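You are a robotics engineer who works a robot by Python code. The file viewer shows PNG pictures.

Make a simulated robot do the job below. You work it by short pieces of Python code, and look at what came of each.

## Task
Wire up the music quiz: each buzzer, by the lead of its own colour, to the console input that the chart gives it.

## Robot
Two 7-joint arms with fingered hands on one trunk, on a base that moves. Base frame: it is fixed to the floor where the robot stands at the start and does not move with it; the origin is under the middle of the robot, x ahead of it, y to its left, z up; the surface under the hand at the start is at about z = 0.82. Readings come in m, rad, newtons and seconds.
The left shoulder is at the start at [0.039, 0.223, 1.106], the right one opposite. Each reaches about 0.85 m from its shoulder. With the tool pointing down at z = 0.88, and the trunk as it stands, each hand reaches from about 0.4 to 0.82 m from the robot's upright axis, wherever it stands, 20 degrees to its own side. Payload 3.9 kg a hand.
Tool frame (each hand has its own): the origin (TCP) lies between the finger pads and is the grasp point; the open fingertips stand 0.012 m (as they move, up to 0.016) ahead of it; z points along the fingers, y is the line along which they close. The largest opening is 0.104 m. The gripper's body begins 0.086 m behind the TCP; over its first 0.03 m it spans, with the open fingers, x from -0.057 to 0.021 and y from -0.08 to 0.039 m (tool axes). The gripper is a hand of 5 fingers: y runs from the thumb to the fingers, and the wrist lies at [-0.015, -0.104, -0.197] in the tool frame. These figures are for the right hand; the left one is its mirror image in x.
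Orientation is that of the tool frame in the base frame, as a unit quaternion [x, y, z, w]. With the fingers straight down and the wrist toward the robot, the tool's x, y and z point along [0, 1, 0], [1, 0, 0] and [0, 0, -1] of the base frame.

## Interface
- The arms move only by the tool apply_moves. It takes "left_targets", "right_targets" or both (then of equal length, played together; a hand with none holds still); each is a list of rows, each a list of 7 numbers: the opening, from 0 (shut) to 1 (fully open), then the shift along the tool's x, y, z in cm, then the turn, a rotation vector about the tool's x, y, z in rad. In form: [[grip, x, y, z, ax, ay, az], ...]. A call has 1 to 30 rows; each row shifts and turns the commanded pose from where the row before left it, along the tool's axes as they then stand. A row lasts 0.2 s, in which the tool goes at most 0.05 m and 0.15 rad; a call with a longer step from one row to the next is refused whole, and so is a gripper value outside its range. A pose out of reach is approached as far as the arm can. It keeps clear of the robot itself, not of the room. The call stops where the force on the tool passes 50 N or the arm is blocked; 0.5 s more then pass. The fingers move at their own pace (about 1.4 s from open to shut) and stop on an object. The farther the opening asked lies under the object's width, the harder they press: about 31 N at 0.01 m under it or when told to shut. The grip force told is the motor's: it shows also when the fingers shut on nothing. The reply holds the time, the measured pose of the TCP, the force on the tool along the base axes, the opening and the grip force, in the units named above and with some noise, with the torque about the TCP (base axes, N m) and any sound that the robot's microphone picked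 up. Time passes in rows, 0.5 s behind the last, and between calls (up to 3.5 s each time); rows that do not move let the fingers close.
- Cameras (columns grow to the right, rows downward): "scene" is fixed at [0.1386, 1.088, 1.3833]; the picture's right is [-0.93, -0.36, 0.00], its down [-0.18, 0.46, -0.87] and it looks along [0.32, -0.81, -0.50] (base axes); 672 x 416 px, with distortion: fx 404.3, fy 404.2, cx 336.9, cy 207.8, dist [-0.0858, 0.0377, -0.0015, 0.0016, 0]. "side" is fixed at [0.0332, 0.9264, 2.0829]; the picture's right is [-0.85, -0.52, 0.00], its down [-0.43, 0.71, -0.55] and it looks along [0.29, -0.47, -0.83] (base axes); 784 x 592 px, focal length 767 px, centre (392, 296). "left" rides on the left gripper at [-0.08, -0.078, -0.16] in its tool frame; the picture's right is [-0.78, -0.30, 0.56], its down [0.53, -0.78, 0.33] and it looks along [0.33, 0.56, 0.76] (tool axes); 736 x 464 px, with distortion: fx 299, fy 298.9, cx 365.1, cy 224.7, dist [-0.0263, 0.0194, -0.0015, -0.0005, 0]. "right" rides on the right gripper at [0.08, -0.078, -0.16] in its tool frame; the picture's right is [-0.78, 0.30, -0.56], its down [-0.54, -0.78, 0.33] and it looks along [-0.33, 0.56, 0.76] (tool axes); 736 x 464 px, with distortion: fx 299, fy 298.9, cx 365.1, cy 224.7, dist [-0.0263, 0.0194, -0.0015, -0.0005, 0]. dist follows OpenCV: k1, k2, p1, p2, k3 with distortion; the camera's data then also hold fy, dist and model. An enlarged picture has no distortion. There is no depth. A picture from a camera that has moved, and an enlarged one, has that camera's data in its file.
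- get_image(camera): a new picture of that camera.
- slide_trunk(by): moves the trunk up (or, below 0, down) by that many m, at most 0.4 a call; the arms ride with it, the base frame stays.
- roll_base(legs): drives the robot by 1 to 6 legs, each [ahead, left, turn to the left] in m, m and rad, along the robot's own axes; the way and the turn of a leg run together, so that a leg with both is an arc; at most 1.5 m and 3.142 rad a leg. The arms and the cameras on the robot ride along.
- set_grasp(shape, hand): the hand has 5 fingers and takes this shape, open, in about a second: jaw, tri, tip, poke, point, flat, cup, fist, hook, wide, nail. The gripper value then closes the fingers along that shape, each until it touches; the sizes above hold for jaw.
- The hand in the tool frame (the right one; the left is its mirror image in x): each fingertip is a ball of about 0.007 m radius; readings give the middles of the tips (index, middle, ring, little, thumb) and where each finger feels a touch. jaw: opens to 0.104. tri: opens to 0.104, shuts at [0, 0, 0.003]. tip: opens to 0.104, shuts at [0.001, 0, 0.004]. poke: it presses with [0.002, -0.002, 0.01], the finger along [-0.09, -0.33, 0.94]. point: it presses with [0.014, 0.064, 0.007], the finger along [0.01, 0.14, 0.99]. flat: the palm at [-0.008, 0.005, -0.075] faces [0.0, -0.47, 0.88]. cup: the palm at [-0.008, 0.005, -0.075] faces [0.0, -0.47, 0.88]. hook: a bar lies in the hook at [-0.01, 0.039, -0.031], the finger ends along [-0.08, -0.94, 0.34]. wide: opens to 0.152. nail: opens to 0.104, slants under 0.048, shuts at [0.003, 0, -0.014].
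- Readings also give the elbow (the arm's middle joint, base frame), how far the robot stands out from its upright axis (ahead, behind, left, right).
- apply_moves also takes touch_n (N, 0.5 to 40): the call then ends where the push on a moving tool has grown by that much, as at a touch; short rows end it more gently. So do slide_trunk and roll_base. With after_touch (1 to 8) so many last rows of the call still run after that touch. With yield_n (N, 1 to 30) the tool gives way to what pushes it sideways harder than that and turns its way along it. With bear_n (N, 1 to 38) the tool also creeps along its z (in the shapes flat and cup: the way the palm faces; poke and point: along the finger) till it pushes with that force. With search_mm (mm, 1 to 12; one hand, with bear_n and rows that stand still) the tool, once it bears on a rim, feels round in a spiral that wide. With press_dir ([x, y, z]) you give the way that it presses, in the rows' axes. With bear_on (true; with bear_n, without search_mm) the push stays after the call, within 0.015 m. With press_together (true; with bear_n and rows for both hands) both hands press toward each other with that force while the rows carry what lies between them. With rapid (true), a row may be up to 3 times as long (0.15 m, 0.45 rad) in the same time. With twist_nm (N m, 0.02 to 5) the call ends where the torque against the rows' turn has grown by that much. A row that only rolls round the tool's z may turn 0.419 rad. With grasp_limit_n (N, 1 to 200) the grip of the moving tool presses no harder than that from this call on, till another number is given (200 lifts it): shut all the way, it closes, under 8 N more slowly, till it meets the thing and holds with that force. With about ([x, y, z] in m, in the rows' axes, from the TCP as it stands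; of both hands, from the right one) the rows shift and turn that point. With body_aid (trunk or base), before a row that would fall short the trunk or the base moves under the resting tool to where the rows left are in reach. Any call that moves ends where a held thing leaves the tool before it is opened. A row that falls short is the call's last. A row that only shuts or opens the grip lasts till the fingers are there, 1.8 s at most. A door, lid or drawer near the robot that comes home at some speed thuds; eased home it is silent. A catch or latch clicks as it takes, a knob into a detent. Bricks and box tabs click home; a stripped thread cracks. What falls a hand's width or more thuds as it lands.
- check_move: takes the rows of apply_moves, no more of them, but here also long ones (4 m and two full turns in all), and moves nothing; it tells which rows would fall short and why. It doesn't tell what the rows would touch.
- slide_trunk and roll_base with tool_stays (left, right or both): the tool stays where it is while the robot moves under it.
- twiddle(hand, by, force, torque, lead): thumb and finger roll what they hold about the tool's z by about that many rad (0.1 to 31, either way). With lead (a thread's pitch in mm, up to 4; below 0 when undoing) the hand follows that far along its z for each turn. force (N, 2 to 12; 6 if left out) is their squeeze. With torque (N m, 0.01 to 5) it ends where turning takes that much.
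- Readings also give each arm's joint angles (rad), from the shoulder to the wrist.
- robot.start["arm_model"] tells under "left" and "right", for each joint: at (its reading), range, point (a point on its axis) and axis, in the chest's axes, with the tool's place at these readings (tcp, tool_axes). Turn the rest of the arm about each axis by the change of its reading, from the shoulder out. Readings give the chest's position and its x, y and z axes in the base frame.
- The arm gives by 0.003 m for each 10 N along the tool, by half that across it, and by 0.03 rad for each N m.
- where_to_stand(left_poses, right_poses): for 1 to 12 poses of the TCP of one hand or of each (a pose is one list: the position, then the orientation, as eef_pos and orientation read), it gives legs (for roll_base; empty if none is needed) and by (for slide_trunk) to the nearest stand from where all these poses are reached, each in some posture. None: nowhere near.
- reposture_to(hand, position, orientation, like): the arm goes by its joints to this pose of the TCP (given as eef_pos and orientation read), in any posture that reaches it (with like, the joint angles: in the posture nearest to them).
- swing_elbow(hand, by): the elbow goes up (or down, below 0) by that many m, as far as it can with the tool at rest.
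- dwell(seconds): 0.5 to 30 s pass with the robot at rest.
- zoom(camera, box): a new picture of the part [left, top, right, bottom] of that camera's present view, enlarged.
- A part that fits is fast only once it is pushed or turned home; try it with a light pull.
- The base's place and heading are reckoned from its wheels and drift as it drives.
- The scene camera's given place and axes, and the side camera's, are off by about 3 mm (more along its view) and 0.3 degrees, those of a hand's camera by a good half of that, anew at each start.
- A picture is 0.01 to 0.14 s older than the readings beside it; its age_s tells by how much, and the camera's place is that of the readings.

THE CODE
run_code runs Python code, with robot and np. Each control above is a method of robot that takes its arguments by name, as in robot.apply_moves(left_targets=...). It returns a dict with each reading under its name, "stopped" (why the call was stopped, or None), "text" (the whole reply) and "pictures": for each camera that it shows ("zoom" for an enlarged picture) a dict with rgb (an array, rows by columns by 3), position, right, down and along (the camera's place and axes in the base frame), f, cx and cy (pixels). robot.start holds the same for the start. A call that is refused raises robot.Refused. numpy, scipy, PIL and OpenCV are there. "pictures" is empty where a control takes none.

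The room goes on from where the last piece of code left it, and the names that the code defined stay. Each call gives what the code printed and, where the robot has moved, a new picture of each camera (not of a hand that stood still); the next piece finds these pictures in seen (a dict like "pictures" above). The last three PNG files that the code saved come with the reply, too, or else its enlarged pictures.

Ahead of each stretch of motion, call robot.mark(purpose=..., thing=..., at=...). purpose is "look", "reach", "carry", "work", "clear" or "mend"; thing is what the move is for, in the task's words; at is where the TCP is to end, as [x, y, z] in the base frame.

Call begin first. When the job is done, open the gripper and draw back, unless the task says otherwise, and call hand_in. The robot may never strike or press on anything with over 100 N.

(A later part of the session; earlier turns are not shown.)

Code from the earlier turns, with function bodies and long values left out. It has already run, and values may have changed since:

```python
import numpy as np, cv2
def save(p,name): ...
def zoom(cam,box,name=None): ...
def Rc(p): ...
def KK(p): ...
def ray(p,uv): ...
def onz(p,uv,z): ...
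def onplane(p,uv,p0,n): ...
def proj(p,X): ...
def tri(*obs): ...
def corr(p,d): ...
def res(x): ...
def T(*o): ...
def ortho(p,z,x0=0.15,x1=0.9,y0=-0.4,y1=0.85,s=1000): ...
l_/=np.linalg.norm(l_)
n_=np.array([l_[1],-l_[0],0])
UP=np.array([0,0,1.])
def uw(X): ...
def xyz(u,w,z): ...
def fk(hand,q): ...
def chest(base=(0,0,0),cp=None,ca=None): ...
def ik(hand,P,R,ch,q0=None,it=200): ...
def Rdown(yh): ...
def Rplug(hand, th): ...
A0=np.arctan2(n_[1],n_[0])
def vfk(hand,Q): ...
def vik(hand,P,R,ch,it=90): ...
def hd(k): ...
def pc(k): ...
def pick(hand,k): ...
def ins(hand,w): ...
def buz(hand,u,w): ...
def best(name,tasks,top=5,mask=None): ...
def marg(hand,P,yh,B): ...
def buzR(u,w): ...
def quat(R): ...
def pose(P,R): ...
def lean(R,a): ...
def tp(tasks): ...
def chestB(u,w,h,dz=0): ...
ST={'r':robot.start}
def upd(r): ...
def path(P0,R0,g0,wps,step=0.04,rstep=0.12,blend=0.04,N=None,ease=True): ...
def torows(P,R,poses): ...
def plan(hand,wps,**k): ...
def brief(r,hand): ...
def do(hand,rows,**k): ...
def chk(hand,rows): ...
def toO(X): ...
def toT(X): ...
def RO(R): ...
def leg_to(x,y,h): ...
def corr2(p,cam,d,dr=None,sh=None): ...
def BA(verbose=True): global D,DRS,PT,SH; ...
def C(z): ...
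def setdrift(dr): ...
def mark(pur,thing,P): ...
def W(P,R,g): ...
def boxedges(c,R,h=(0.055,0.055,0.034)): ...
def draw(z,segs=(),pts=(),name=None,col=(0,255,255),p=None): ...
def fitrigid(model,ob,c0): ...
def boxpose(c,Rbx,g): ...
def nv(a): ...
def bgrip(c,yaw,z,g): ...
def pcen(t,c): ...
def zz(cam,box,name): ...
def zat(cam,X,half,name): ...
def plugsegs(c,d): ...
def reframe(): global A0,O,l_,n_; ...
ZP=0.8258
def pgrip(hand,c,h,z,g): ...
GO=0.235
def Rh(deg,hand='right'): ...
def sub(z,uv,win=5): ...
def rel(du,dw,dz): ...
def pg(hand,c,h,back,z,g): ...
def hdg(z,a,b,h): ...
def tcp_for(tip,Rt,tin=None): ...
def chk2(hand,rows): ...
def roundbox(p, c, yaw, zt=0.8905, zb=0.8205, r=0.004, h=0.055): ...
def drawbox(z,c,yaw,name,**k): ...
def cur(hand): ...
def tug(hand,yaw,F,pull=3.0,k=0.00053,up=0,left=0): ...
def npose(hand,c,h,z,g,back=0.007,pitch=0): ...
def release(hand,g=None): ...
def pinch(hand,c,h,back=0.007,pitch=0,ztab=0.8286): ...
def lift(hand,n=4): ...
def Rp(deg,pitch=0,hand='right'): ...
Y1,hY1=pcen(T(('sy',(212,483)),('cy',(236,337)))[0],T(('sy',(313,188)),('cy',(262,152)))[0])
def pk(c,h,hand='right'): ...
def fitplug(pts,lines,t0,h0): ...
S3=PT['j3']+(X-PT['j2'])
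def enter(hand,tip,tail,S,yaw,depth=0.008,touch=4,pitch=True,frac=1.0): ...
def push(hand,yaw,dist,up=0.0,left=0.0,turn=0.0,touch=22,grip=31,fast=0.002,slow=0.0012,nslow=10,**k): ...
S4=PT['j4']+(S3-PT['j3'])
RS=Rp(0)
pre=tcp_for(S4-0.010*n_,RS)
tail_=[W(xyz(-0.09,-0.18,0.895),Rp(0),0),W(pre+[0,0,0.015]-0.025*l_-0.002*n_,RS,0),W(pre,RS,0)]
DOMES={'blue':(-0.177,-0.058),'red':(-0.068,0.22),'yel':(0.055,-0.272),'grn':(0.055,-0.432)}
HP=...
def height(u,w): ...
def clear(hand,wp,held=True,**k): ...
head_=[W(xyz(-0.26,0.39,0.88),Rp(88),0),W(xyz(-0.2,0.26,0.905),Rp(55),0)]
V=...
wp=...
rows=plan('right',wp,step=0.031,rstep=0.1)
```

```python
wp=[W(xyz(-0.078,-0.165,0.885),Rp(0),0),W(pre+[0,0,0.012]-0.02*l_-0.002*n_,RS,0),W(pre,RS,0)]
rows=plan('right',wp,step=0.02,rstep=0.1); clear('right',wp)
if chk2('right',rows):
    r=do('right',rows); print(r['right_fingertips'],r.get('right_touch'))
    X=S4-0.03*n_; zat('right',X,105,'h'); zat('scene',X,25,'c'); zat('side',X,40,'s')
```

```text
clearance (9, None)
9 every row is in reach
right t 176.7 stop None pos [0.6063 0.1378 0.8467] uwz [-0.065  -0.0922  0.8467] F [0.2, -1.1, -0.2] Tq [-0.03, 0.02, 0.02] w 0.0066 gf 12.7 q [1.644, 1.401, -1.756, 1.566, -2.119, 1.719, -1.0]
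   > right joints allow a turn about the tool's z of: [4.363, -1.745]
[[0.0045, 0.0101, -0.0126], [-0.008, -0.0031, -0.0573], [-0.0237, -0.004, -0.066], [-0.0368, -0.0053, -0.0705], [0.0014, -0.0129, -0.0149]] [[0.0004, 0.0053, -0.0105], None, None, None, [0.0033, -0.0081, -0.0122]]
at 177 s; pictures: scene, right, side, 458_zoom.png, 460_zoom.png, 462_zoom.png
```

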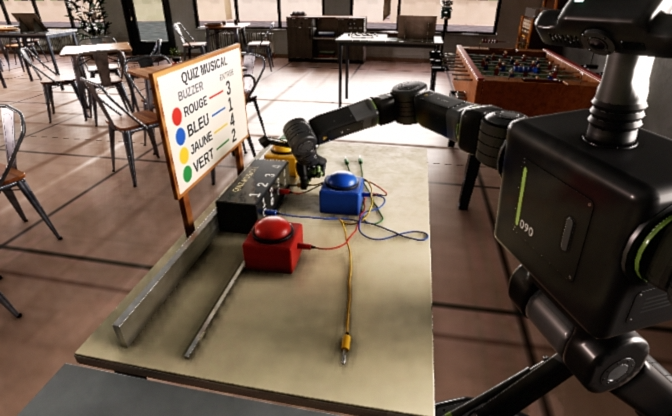

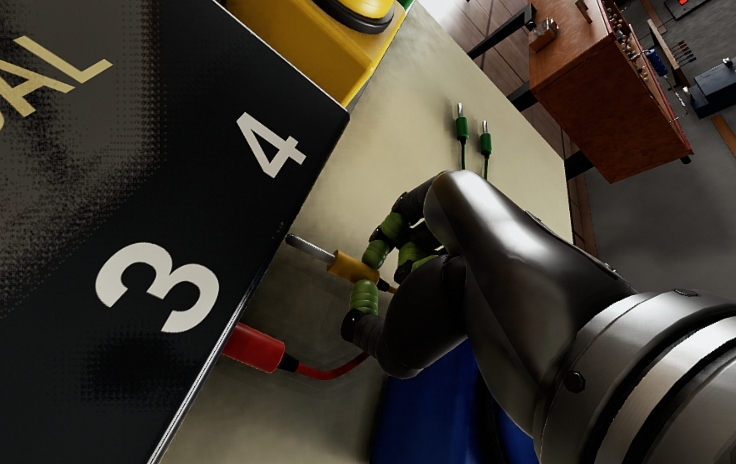

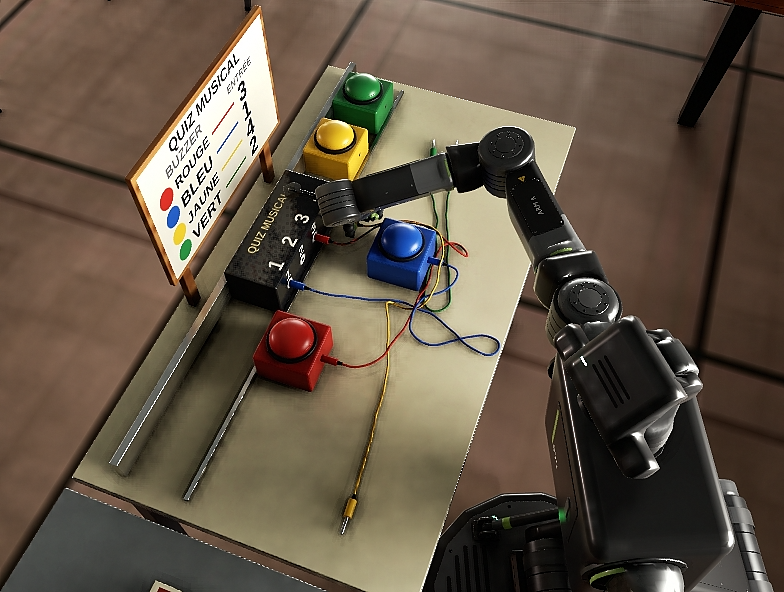

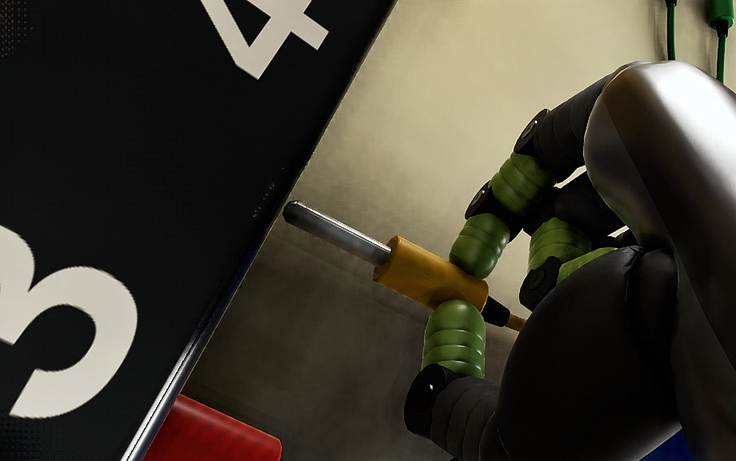

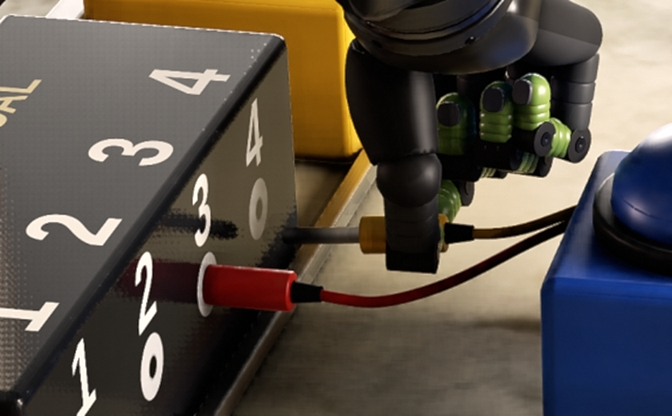

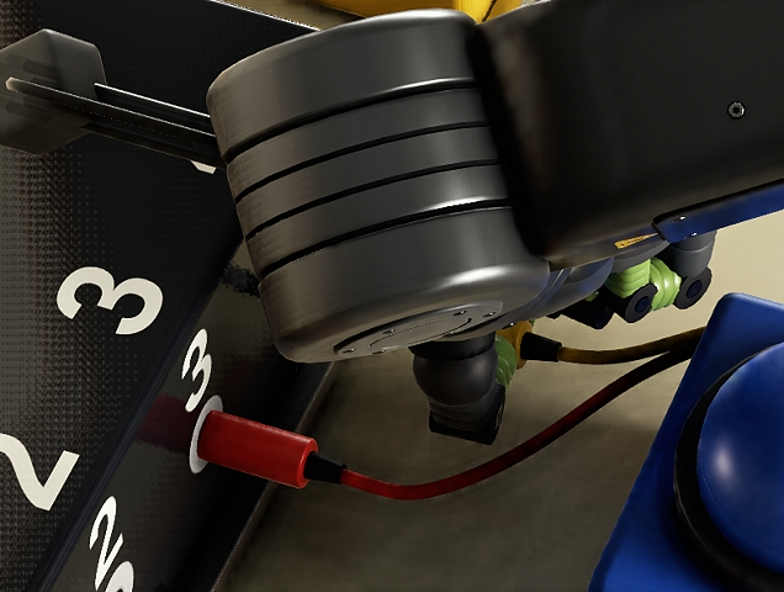

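```python
t,c=fitplug([('c',(282,234.5),0),('h',(287,210),0),('c',(474,233),0.07),('s',(560,352),0.07),('h',(508,319),0.07)],[('h',(382,255)),('c',(360,234.5))],S4-0.008*n_,A0)
print(proj(C('c'),S4),proj(C('c'),S3))
print(uw(T(('c',(474,233)),('s',(560,352)))[0]),uw(T(('c',(474,233)),('h',(508,319)))[0]))
X,e=T(('c',(322,294)),('s',(344,475))); print('red tail',uw(X),e)
```

```text
tip [-0.0088 -0.0863  0.8539] yaw 3.6 pitch -4.4 res [ 1.2 -0.  -1.1 -0.7  1.4 -1.4 -0.3  1.9 -0.1 -1.3 -1.1  1.2]
[259.4628 209.4826] [208.3245 285.0231]
[-0.0776 -0.0923  0.8578] [-0.0783 -0.09    0.8592]
red tail [-0.0398 -0.0298  0.8615] [0.2, 0.2]
at 177 s; pictures: none, as the robot has not moved
```

```python
off=0.0005*n_-0.0014*l_-0.0009*UP
mark('work','yellow lead plug into input 4',toO(xyz(-0.025,-0.091,0.848)))
r=enter('right',t+off,c+off,S4,A0,frac=0.95)
zat('scene',S4-0.03*n_,25,'c')
```

```text
gap 9.0 lat [ 0.  -2.3  8.2] turn [ 0.8459 -4.1125 -3.379 ]
right t 178.8 stop None pos [0.6236 0.1424 0.8504] uwz [-0.0472 -0.0912  0.8504] F [-0.6, -0.3, 0.7] Tq [-0.01, -0.04, -0.01] w 0.0066 gf 12.8 q [1.639, 1.372, -1.74, 1.522, -2.128, 1.702, -0.932]
   > right joints allow a turn about the tool's z of: [2.269, -1.745]
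[[0.0045, 0.0101, -0.0126], [-0.008, -0.0031, -0.0573], [-0.0237, -0.004, -0.066], [-0.0368, -0.0053, -0.0705], [0.0014, -0.0129, -0.0149]] [[0.0012, 0.0047, -0.0098], None, None, None, [0.0034, -0.0085, -0.0127]]
at 179 s; pictures: scene, right, side, 467_zoom.png
```

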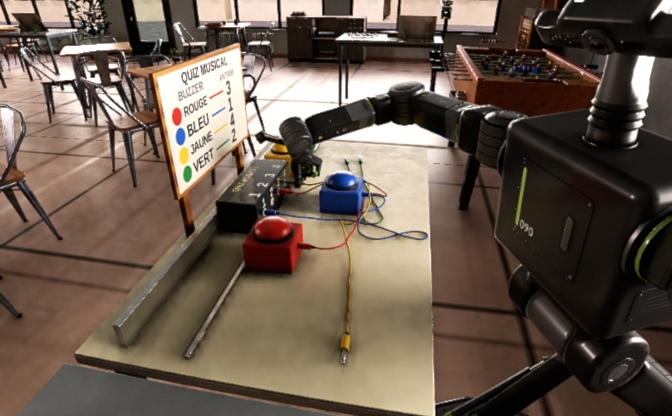

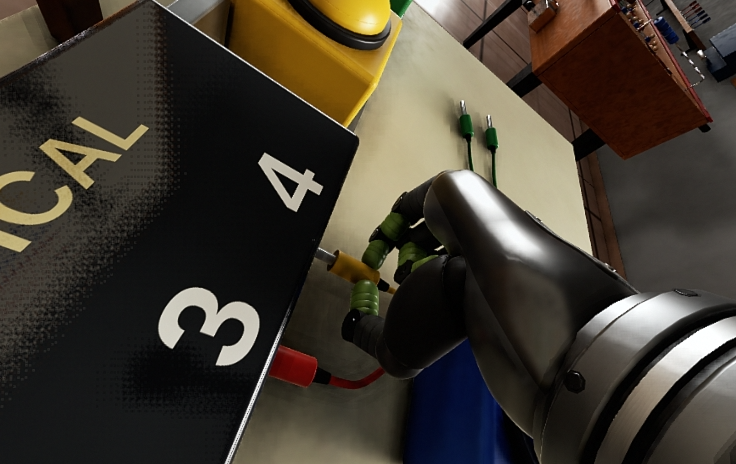

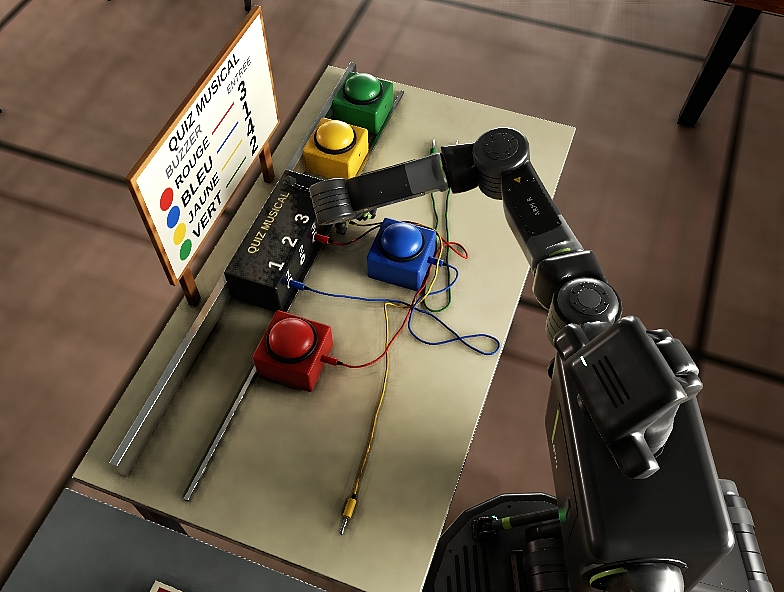

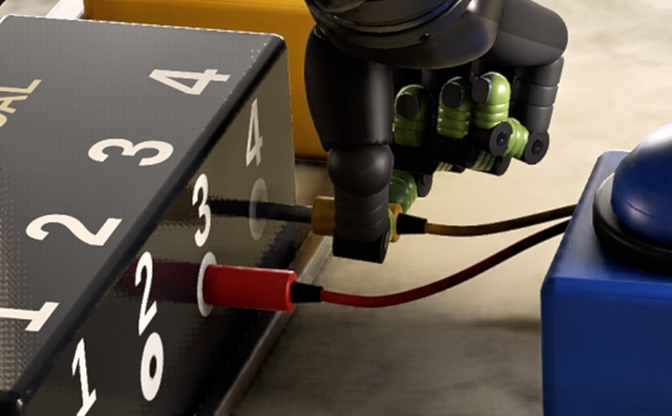

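```python
r=push('right',A0,0.032,up=0.001,left=0.0015,turn=0,grip=29)
zat('scene',S4-0.03*n_,25,'c')
```

```text
right t 183.6 stop None pos [0.6484 0.1483 0.8518] uwz [-0.0217 -0.0904  0.8518] F [-17.8, -2.9, -0.8] Tq [0.05, -0.26, -0.1] w 0.0048 gf 29.1 q [1.627, 1.286, -1.73, 1.375, -2.121, 1.681, -0.981]
   > right joints allow a turn about the tool's z of: [1.222, -1.745]
   > heard: snap
[[0.0034, 0.0094, -0.0132], [-0.008, -0.0031, -0.0573], [-0.0247, -0.0048, -0.0639], [-0.0368, -0.0053, -0.0705], [-0.0009, -0.0116, -0.0146]] [[0.0021, 0.0043, -0.01], None, None, None, [-0.0012, -0.0064, -0.011]]
F uwz [-18.    0.7  -0.8]
at 184 s; pictures: scene, right, side, 472_zoom.png
```

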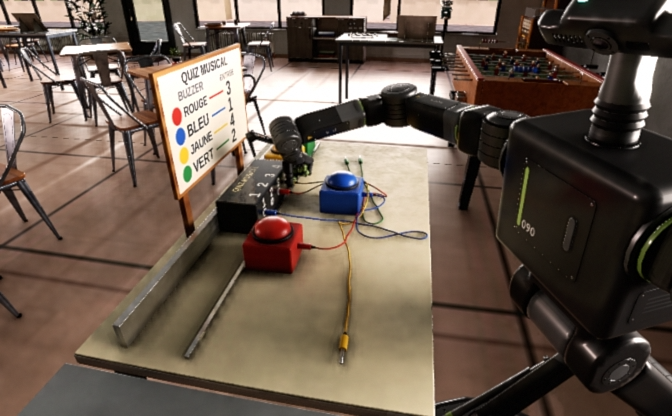

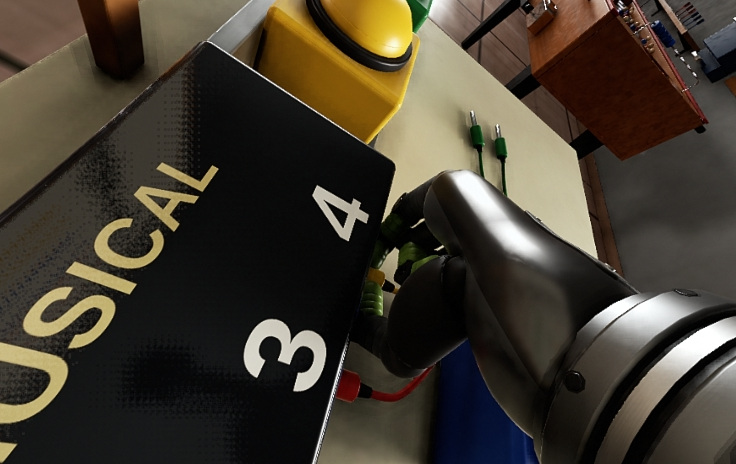

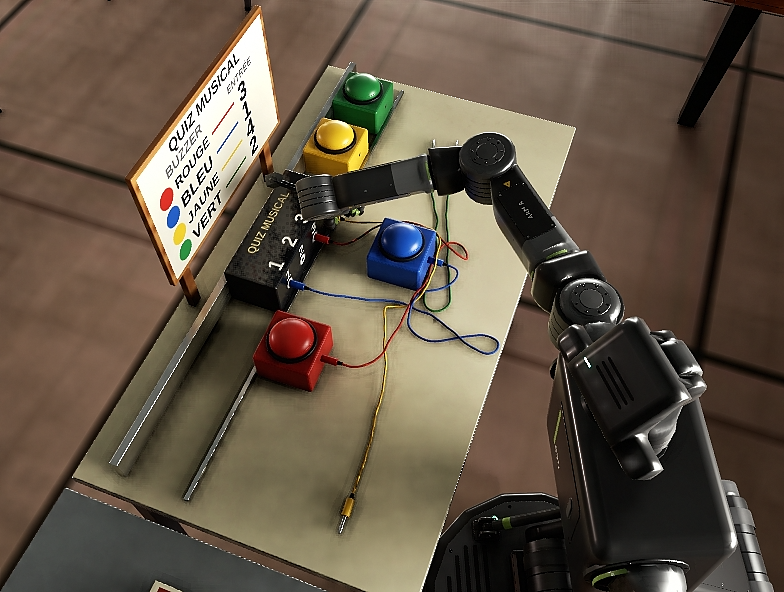

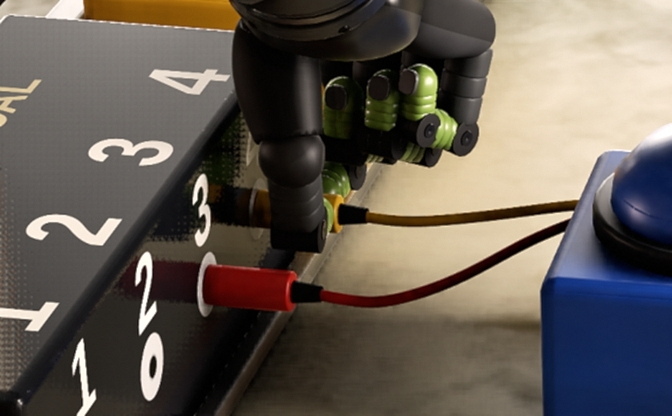

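```python
r=tug('right',A0,18,pull=3.5,k=0.0005,up=0.001,left=0.0008)
P,R=cur('right'); GP=0.68
pB=xyz(-0.252,-0.058,0.883); RP=Rp(-1,-12)
wpP=[(P+rel(-0.003,0,0.04),R,GO),W(xyz(-0.10,-0.125,0.935),Rp(0,-5),GO),W(xyz(-0.245,-0.115,0.932),Rp(3,-12),0.45),W(xyz(-0.256,-0.062,0.905),RP,GP),W(pB,RP,GP)]
rows=torows(P,R,path(P,R,GO,wpP,step=0.03,blend=0.03)); chk2('right',rows); clear('right',wpP,held=False,blend=0.03)
zat('side',xyz(-0.2,-0.058,0.87),50,'s')
```

```text
right t 184.8 stop None pos [0.6468 0.1484 0.8513] uwz [-0.0232 -0.09    0.8513] F [3.8, -0.7, 1.3] Tq [0.01, -0.01, 0.01] w 0.0046 gf 29.1 q [1.627, 1.311, -1.724, 1.415, -2.126, 1.682, -0.969]
   > right joints allow a turn about the tool's z of: [1.396, -1.745]
pull 3.581048565958009
14 every row is in reach
clearance (np.float64(0.0121), 2, array([-0.182, -0.075,  0.937]))
at 185 s; pictures: scene, side, 480_zoom.png
```

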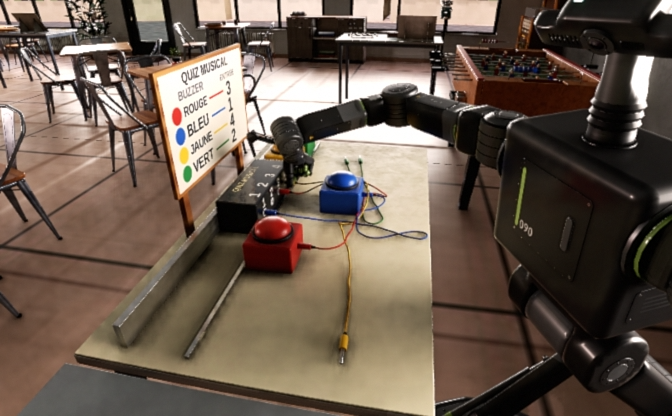

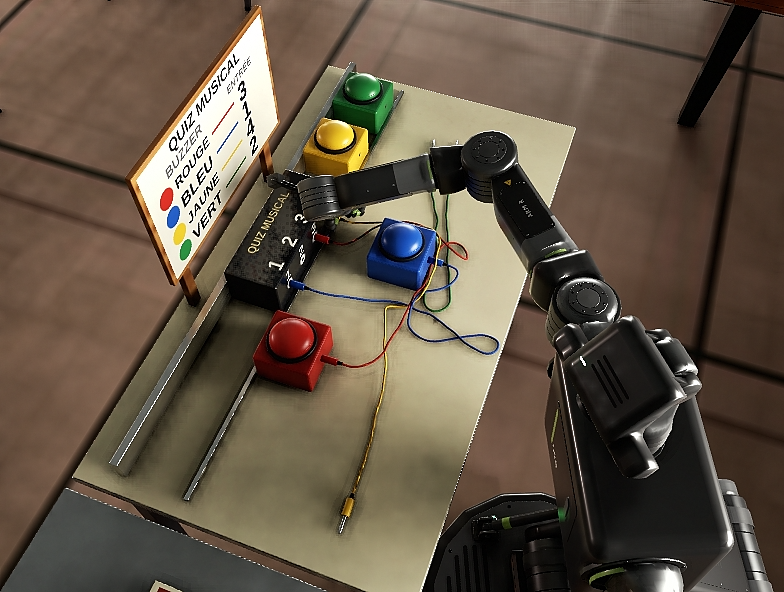

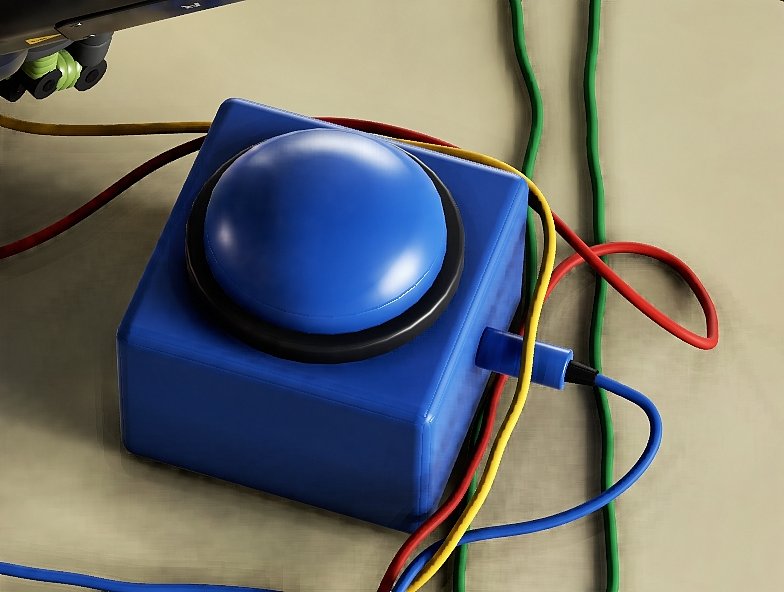

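```python
P,R,rows=release('right',0.21); GP=0.58
pB=xyz(-0.250,-0.058,0.884)
wpP=[(P+rel(-0.003,0,0.04),R,0.21),W(xyz(-0.10,-0.14,0.935),Rp(0,-5),GO),W(xyz(-0.245,-0.125,0.932),Rp(3,-12),0.4),W(xyz(-0.256,-0.062,0.908),RP,GP),W(pB,RP,GP)]
rows+=torows(P,R,path(P,R,0.21,wpP,step=0.028,blend=0.03))
if chk2('right',rows):
    mark('reach','blue buzzer',toO(pB)); r=do('right',rows); print(r['right_fingertips'],r.get('right_touch'))
    zat('scene',xyz(-0.22,-0.058,0.87),35,'c')
    P,R=cur('right'); print([uw(toT(P+R@np.array(r['right_fingertips'][i]))) for i in(0,4)])
```

```text
18 every row is in reach
right t 189.6 stop None pos [0.4169 0.1305 0.882 ] uwz [-0.252  -0.0612  0.882 ] F [0.0, 0.3, 0.0] Tq [0.0, 0.03, -0.01] w 0.0605 gf 0.1 q [1.34, 1.906, -1.487, 2.459, -2.183, 1.801, -0.524]
   > right joints allow a turn about the tool's z of: [4.887, -0.175]
[[0.0002, 0.037, -0.0039], [-0.009, -0.004, -0.0469], [-0.0242, -0.0067, -0.056], [-0.0369, -0.0097, -0.0618], [-0.0002, -0.038, -0.0059]] None
[array([-0.254 , -0.0954,  0.8878]), array([-0.2532, -0.0204,  0.8897])]
at 190 s; pictures: scene, right, side, 486_zoom.png
```

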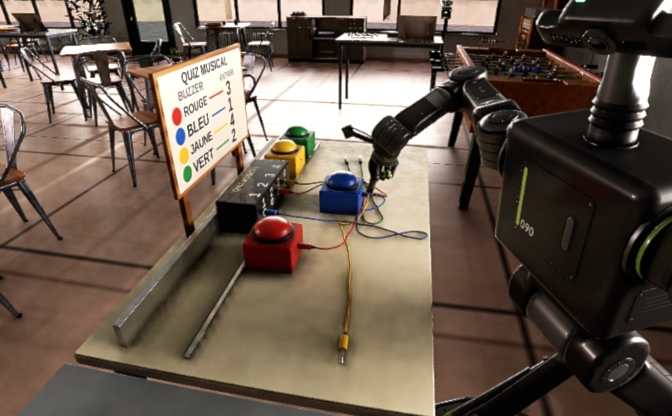

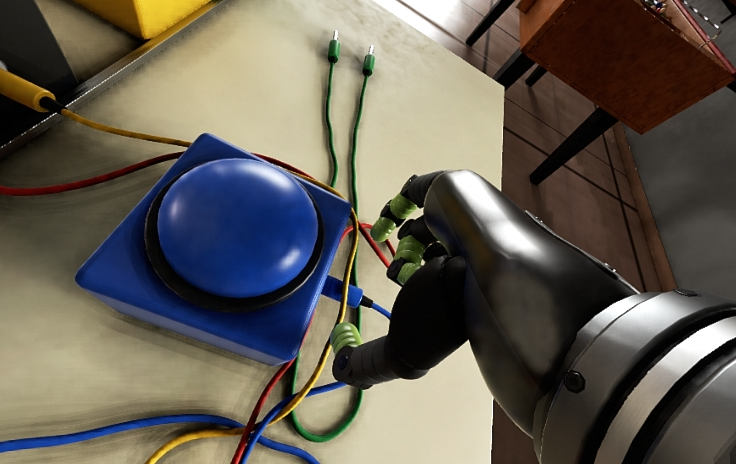

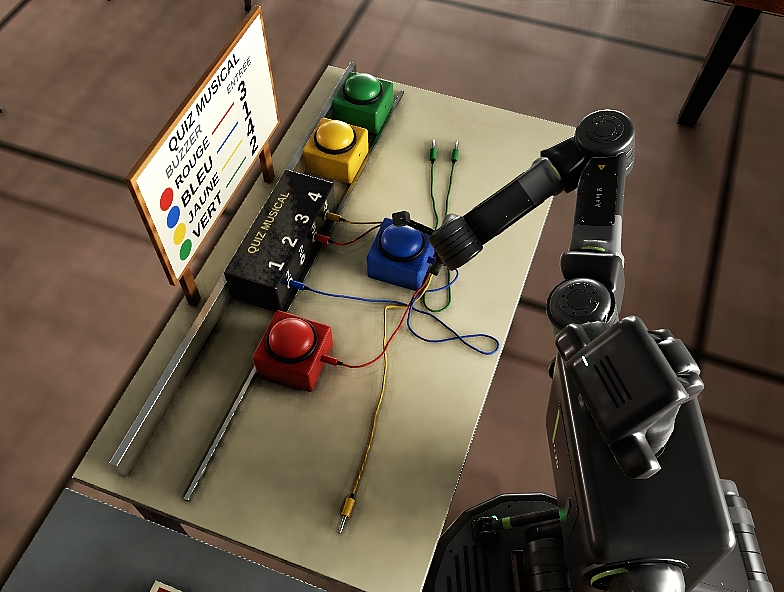

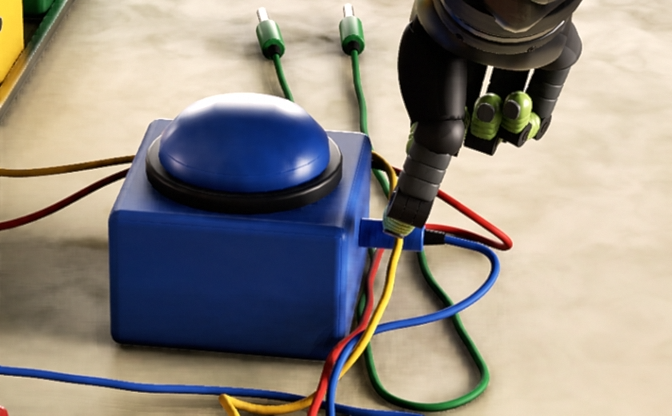

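```python
P,R=cur('right')
wp=[(P+rel(0.012,0,-0.0075),R,GP),(P+rel(0.051,-0.001,-0.0075),R,GP)]
rows=torows(P,R,path(P,R,GP,wp,step=0.007,blend=0.004))
if chk2('right',rows):
    mark('work','blue buzzer back toward its place',wp[-1][0]); r=do('right',rows,touch_n=9); print(r['right_fingertips'],r.get('right_touch'))
    zat('scene',xyz(-0.16,-0.058,0.86),40,'c'); zat('side',xyz(-0.16,-0.058,0.86),55,'s'); zat('side',Y1,25,'sy'); 
```

```text
10 every row is in reach
right t 192.4 stop None pos [0.464  0.1404 0.8761] uwz [-0.2039 -0.061   0.8761] F [-3.0, -1.0, -0.3] Tq [0.01, 0.0, 0.02] w 0.0605 gf 0.1 q [1.326, 1.784, -1.454, 2.292, -2.187, 1.791, -0.574]
   > right joints allow a turn about the tool's z of: [6.283, -3.665]
[[-0.0002, 0.0373, -0.0044], [-0.009, -0.004, -0.0469], [-0.0242, -0.0067, -0.056], [-0.0369, -0.0097, -0.0618], [-0.0002, -0.038, -0.0059]] [[0.0065, 0.0369, -0.0037], None, None, None, [0.0061, -0.0382, 0.0015]]
at 192 s; pictures: scene, right, side, 493_zoom.png, 495_zoom.png, 497_zoom.png
```

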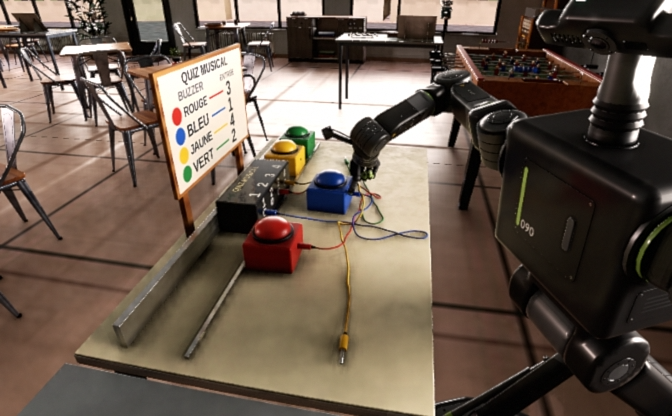

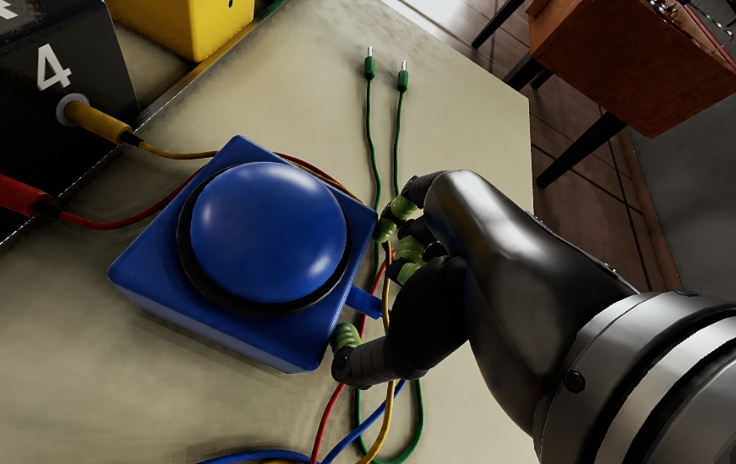

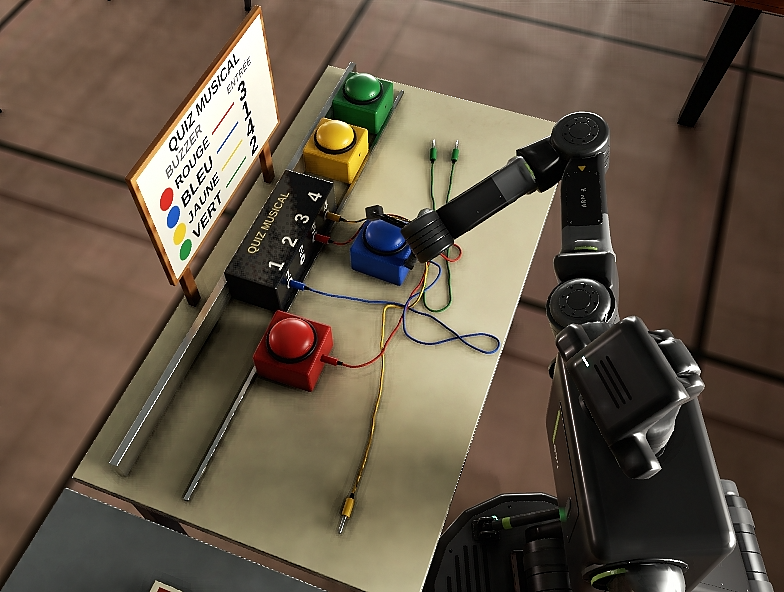

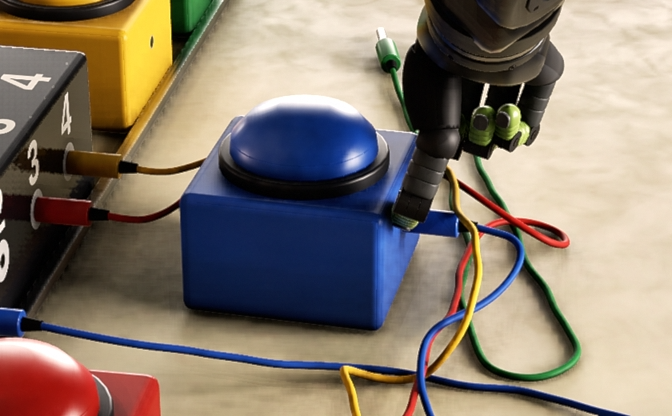

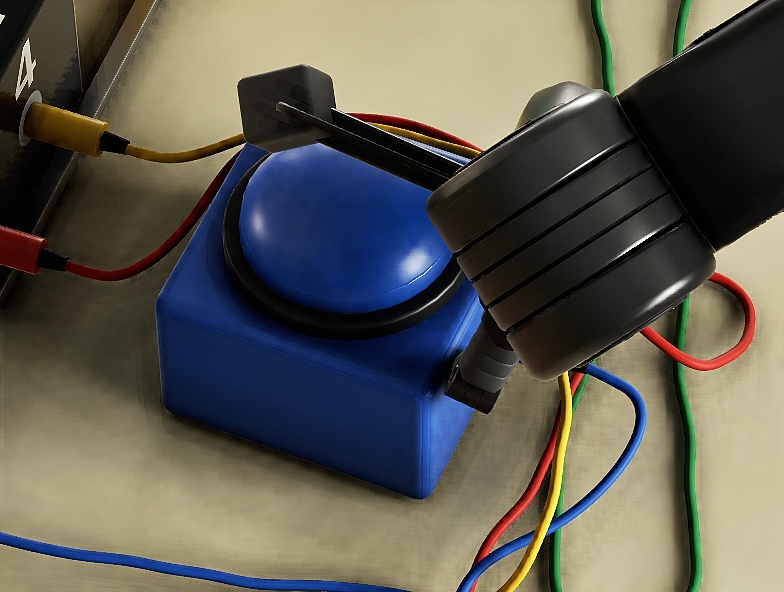

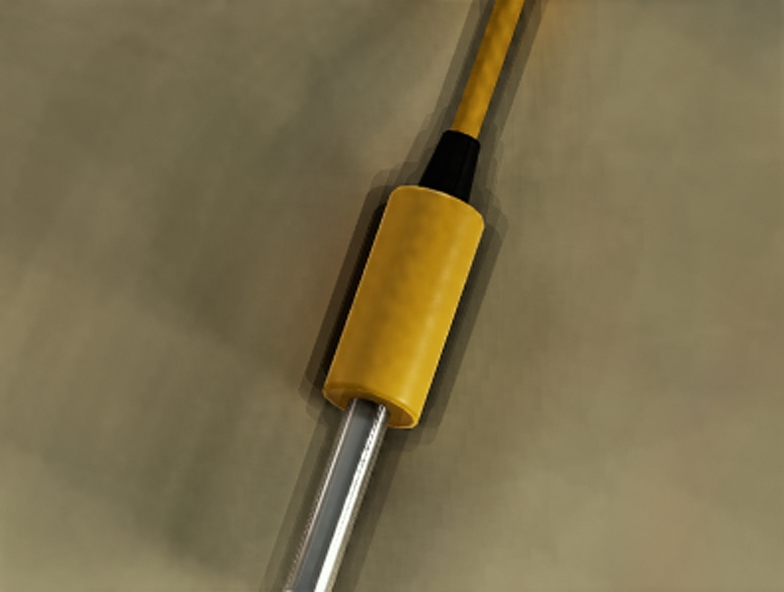

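```python
import inspect
zz('side',[0,0,784,592],'sideall')
zz('side',[150,120,650,498],'s2')
zz('scene',[100,60,620,382],'c2')
```

```text
at 192 s; pictures: 499_zoom.png, 500_zoom.png, 501_zoom.png
```

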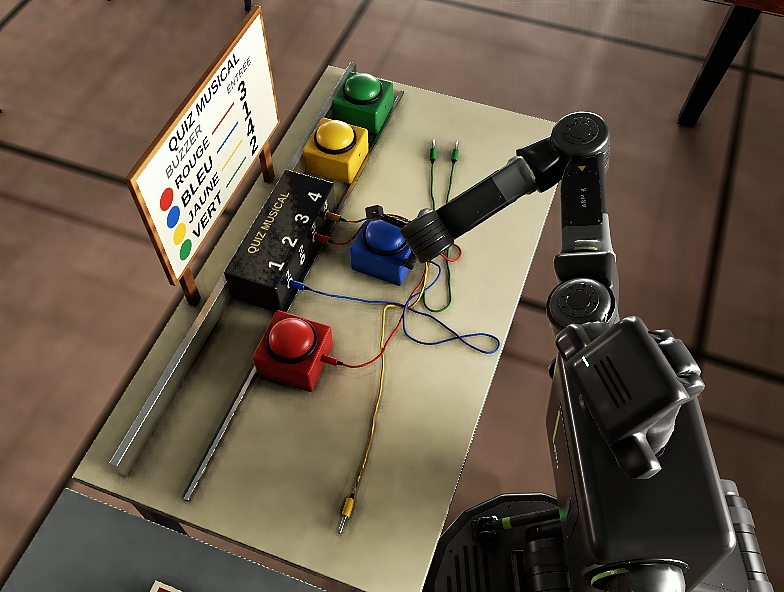

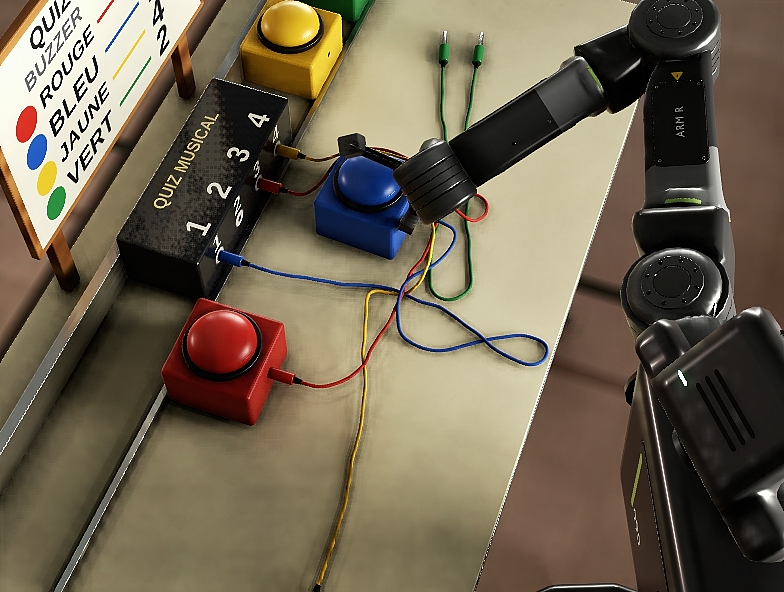

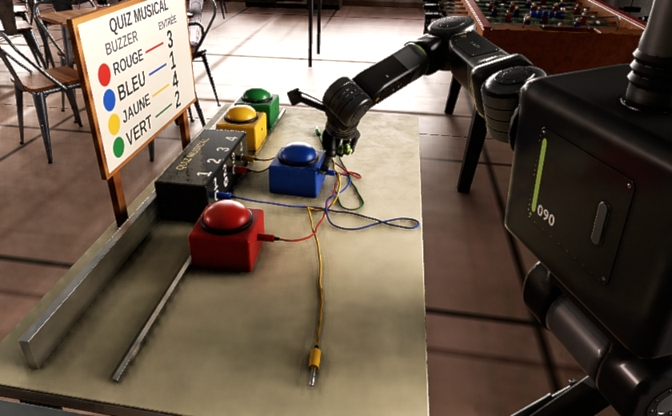

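```python
zat('side',xyz(-0.144,-0.058,0.85),55,'sb')
zat('side',Y1,45,'sy')
zat('scene',Y1,32,'cy')
print(uw(Y1),np.degrees(hY1-A0))
```

```text
[-0.265   0.4482  0.8271] 93.24264131779113
at 192 s; pictures: 503_zoom.png, 505_zoom.png, 507_zoom.png
```

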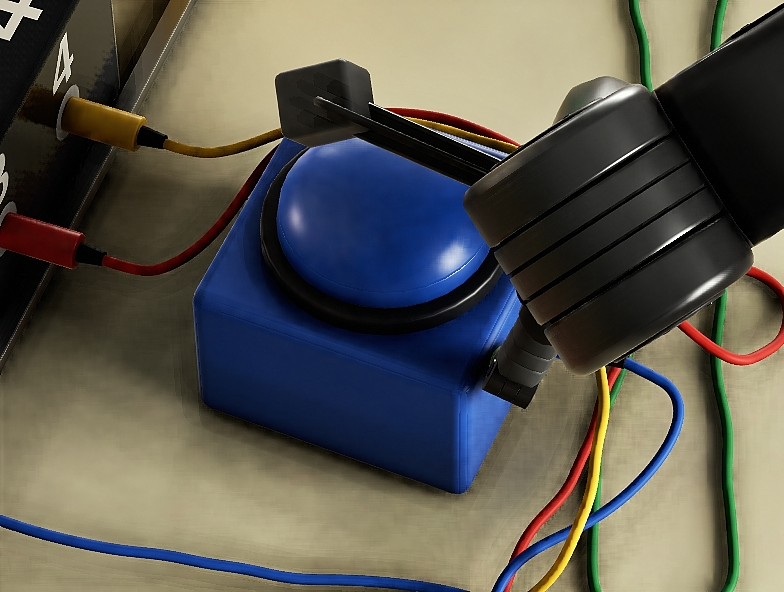

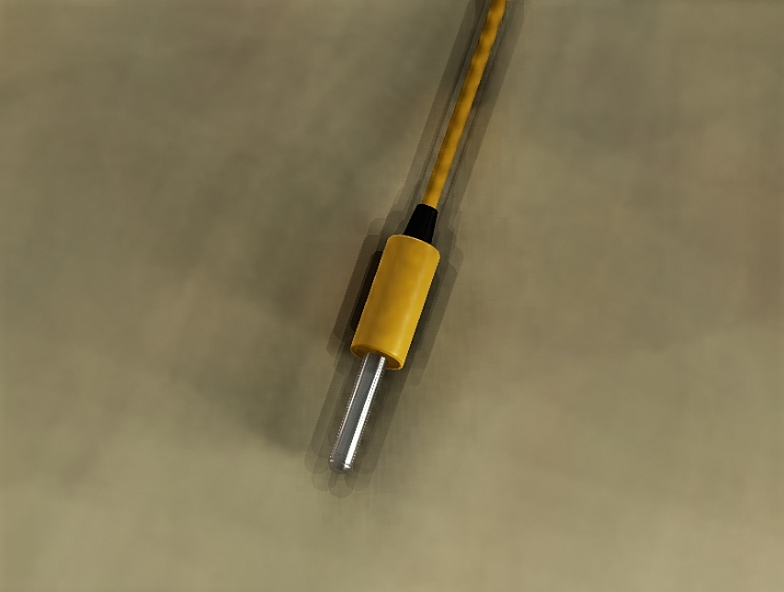

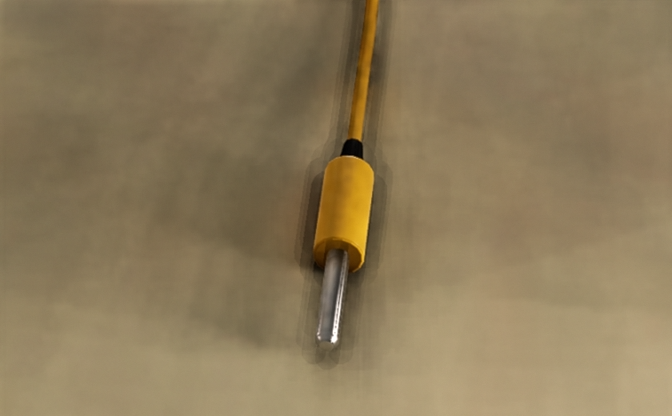

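```python
a=uw(onz(C('sb'),(201,403),0.82)); b=uw(onz(C('sb'),(464,495),0.82)); print(a,b,(a+b)/2, np.linalg.norm(a-b), np.degrees(np.arctan2((a-b)[1],(a-b)[0])))
t=onz(C('sy'),(340,470),ZP+0.0007); c=onz(C('sy'),(428,207),ZP+0.0007); print(uw(t),uw(c),np.linalg.norm(t-c))
t2=T(('sy',(340,470)),('cy',(326,346)))
print(t2)
Yc,hY=pcen(t,c); print(uw(Yc),np.degrees(hY-A0))
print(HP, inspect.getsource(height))
P,R=cur('right'); print(uw(toT(P)))
print(ST['r']['text'])
```

```text
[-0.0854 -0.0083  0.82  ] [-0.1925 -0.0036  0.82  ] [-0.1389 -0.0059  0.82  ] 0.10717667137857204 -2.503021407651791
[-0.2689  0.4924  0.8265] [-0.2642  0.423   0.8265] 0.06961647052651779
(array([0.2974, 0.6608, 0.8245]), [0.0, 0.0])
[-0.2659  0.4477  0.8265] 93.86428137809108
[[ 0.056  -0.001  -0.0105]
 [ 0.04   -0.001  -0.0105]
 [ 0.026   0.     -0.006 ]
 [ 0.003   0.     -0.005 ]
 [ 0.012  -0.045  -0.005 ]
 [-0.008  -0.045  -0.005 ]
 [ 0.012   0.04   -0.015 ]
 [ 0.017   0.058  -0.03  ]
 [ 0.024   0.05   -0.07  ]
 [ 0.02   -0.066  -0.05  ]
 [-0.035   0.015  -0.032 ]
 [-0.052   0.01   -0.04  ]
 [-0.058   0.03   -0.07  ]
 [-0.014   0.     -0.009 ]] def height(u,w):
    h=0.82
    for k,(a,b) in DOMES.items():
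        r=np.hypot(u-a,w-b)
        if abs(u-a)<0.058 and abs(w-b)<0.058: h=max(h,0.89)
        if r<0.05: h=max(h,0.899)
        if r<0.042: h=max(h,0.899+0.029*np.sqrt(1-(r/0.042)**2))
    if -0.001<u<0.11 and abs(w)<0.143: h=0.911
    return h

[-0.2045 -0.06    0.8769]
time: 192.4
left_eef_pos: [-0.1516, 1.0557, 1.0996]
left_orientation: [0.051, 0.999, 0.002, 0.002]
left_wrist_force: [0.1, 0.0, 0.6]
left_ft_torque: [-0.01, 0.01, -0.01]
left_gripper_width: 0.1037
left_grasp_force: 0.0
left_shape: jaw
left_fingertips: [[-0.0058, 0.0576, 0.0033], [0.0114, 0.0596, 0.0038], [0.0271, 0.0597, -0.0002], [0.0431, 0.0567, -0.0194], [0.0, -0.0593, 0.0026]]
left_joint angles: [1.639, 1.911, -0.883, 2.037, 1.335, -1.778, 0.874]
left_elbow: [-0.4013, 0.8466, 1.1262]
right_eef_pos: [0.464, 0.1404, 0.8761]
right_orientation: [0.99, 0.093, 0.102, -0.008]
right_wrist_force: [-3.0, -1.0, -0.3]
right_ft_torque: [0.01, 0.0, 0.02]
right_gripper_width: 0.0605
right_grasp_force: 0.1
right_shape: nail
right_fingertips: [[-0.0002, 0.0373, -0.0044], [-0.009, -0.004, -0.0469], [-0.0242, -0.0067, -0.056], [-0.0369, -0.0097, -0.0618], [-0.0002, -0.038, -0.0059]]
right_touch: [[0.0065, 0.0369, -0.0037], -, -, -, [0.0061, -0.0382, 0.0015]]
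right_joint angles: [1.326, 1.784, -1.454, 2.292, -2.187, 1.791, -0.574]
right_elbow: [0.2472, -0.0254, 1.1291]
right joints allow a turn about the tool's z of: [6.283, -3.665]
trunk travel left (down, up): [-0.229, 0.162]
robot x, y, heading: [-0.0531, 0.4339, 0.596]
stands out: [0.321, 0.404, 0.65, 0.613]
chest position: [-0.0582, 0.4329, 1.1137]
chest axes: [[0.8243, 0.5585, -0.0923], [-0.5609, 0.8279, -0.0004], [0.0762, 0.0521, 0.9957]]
at 192 s; pictures: none, as the robot has not moved
```

```python
DOMES['blue']=(-0.141,-0.061)
P,R=cur('right')
wp=[(P+rel(-0.014,0,0.008),R,0.58),
    W(xyz(-0.228,-0.045,0.925),Rp(12,-10),0.5),
    W(xyz(-0.208,0.04,0.925),Rp(24,-8),0.4),
    W(xyz(-0.2,0.26,0.915),Rp(55),GO),
    npose('right',Yc,hY,0.885,GO,0.008),
    npose('right',Yc,hY,0.848,GO,0.008)]
rows=plan('right',wp,step=0.04); print(len(rows))
chk2('right',rows[:30]); clear('right',wp,held=False)
zat('side',xyz(-0.24,0.07,0.825),50,'sx')
```

```text
19
19 every row is in reach
clearance (np.float64(-0.0042), 1, array([-0.196, -0.015,  0.886]))
at 192 s; pictures: scene, side, 514_zoom.png
```

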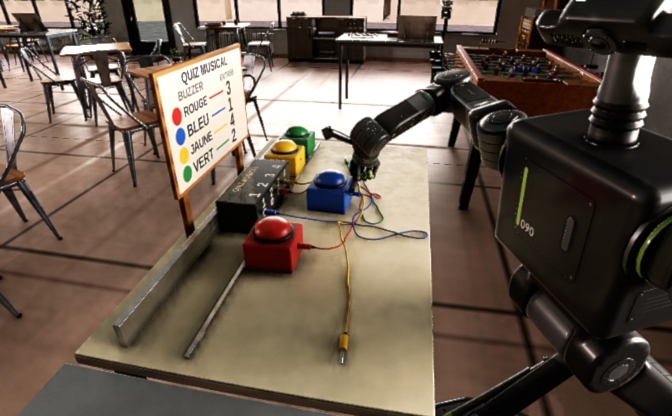

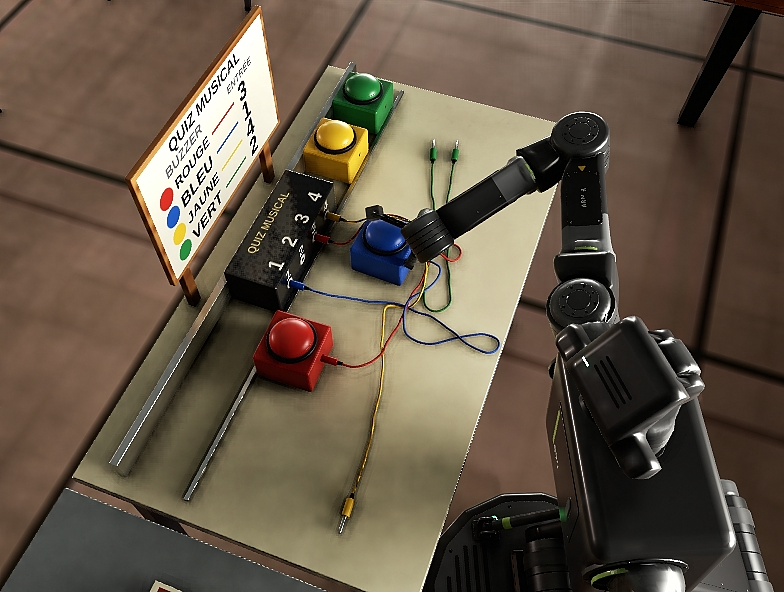

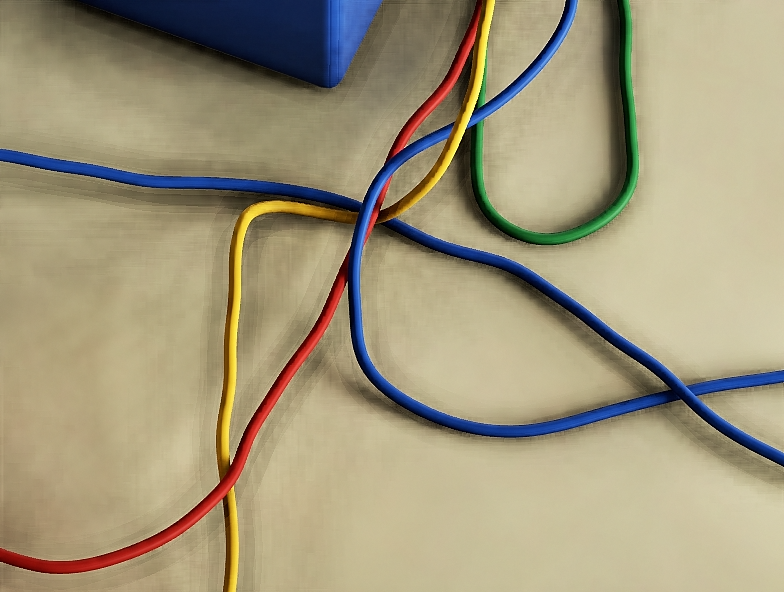

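```python
mark('reach','yellow lead',npose('right',Yc,hY,0.83,GO,0.008)[0])
r=do('right',rows)
zat('right',Yc,60,'h')
```

```text
right t 197.7 stop None pos [0.3089 0.6141 0.8303] uwz [-0.2604  0.4342  0.8303] F [0.4, 0.1, 1.2] Tq [0.01, 0.01, 0.01] w 0.0248 gf 0.0 q [1.801, 0.325, -2.011, 2.164, -2.206, 1.569, -0.873]
   > right joints allow a turn about the tool's z of: [4.538, -1.396]
at 198 s; pictures: scene, right, side, 518_zoom.png
```

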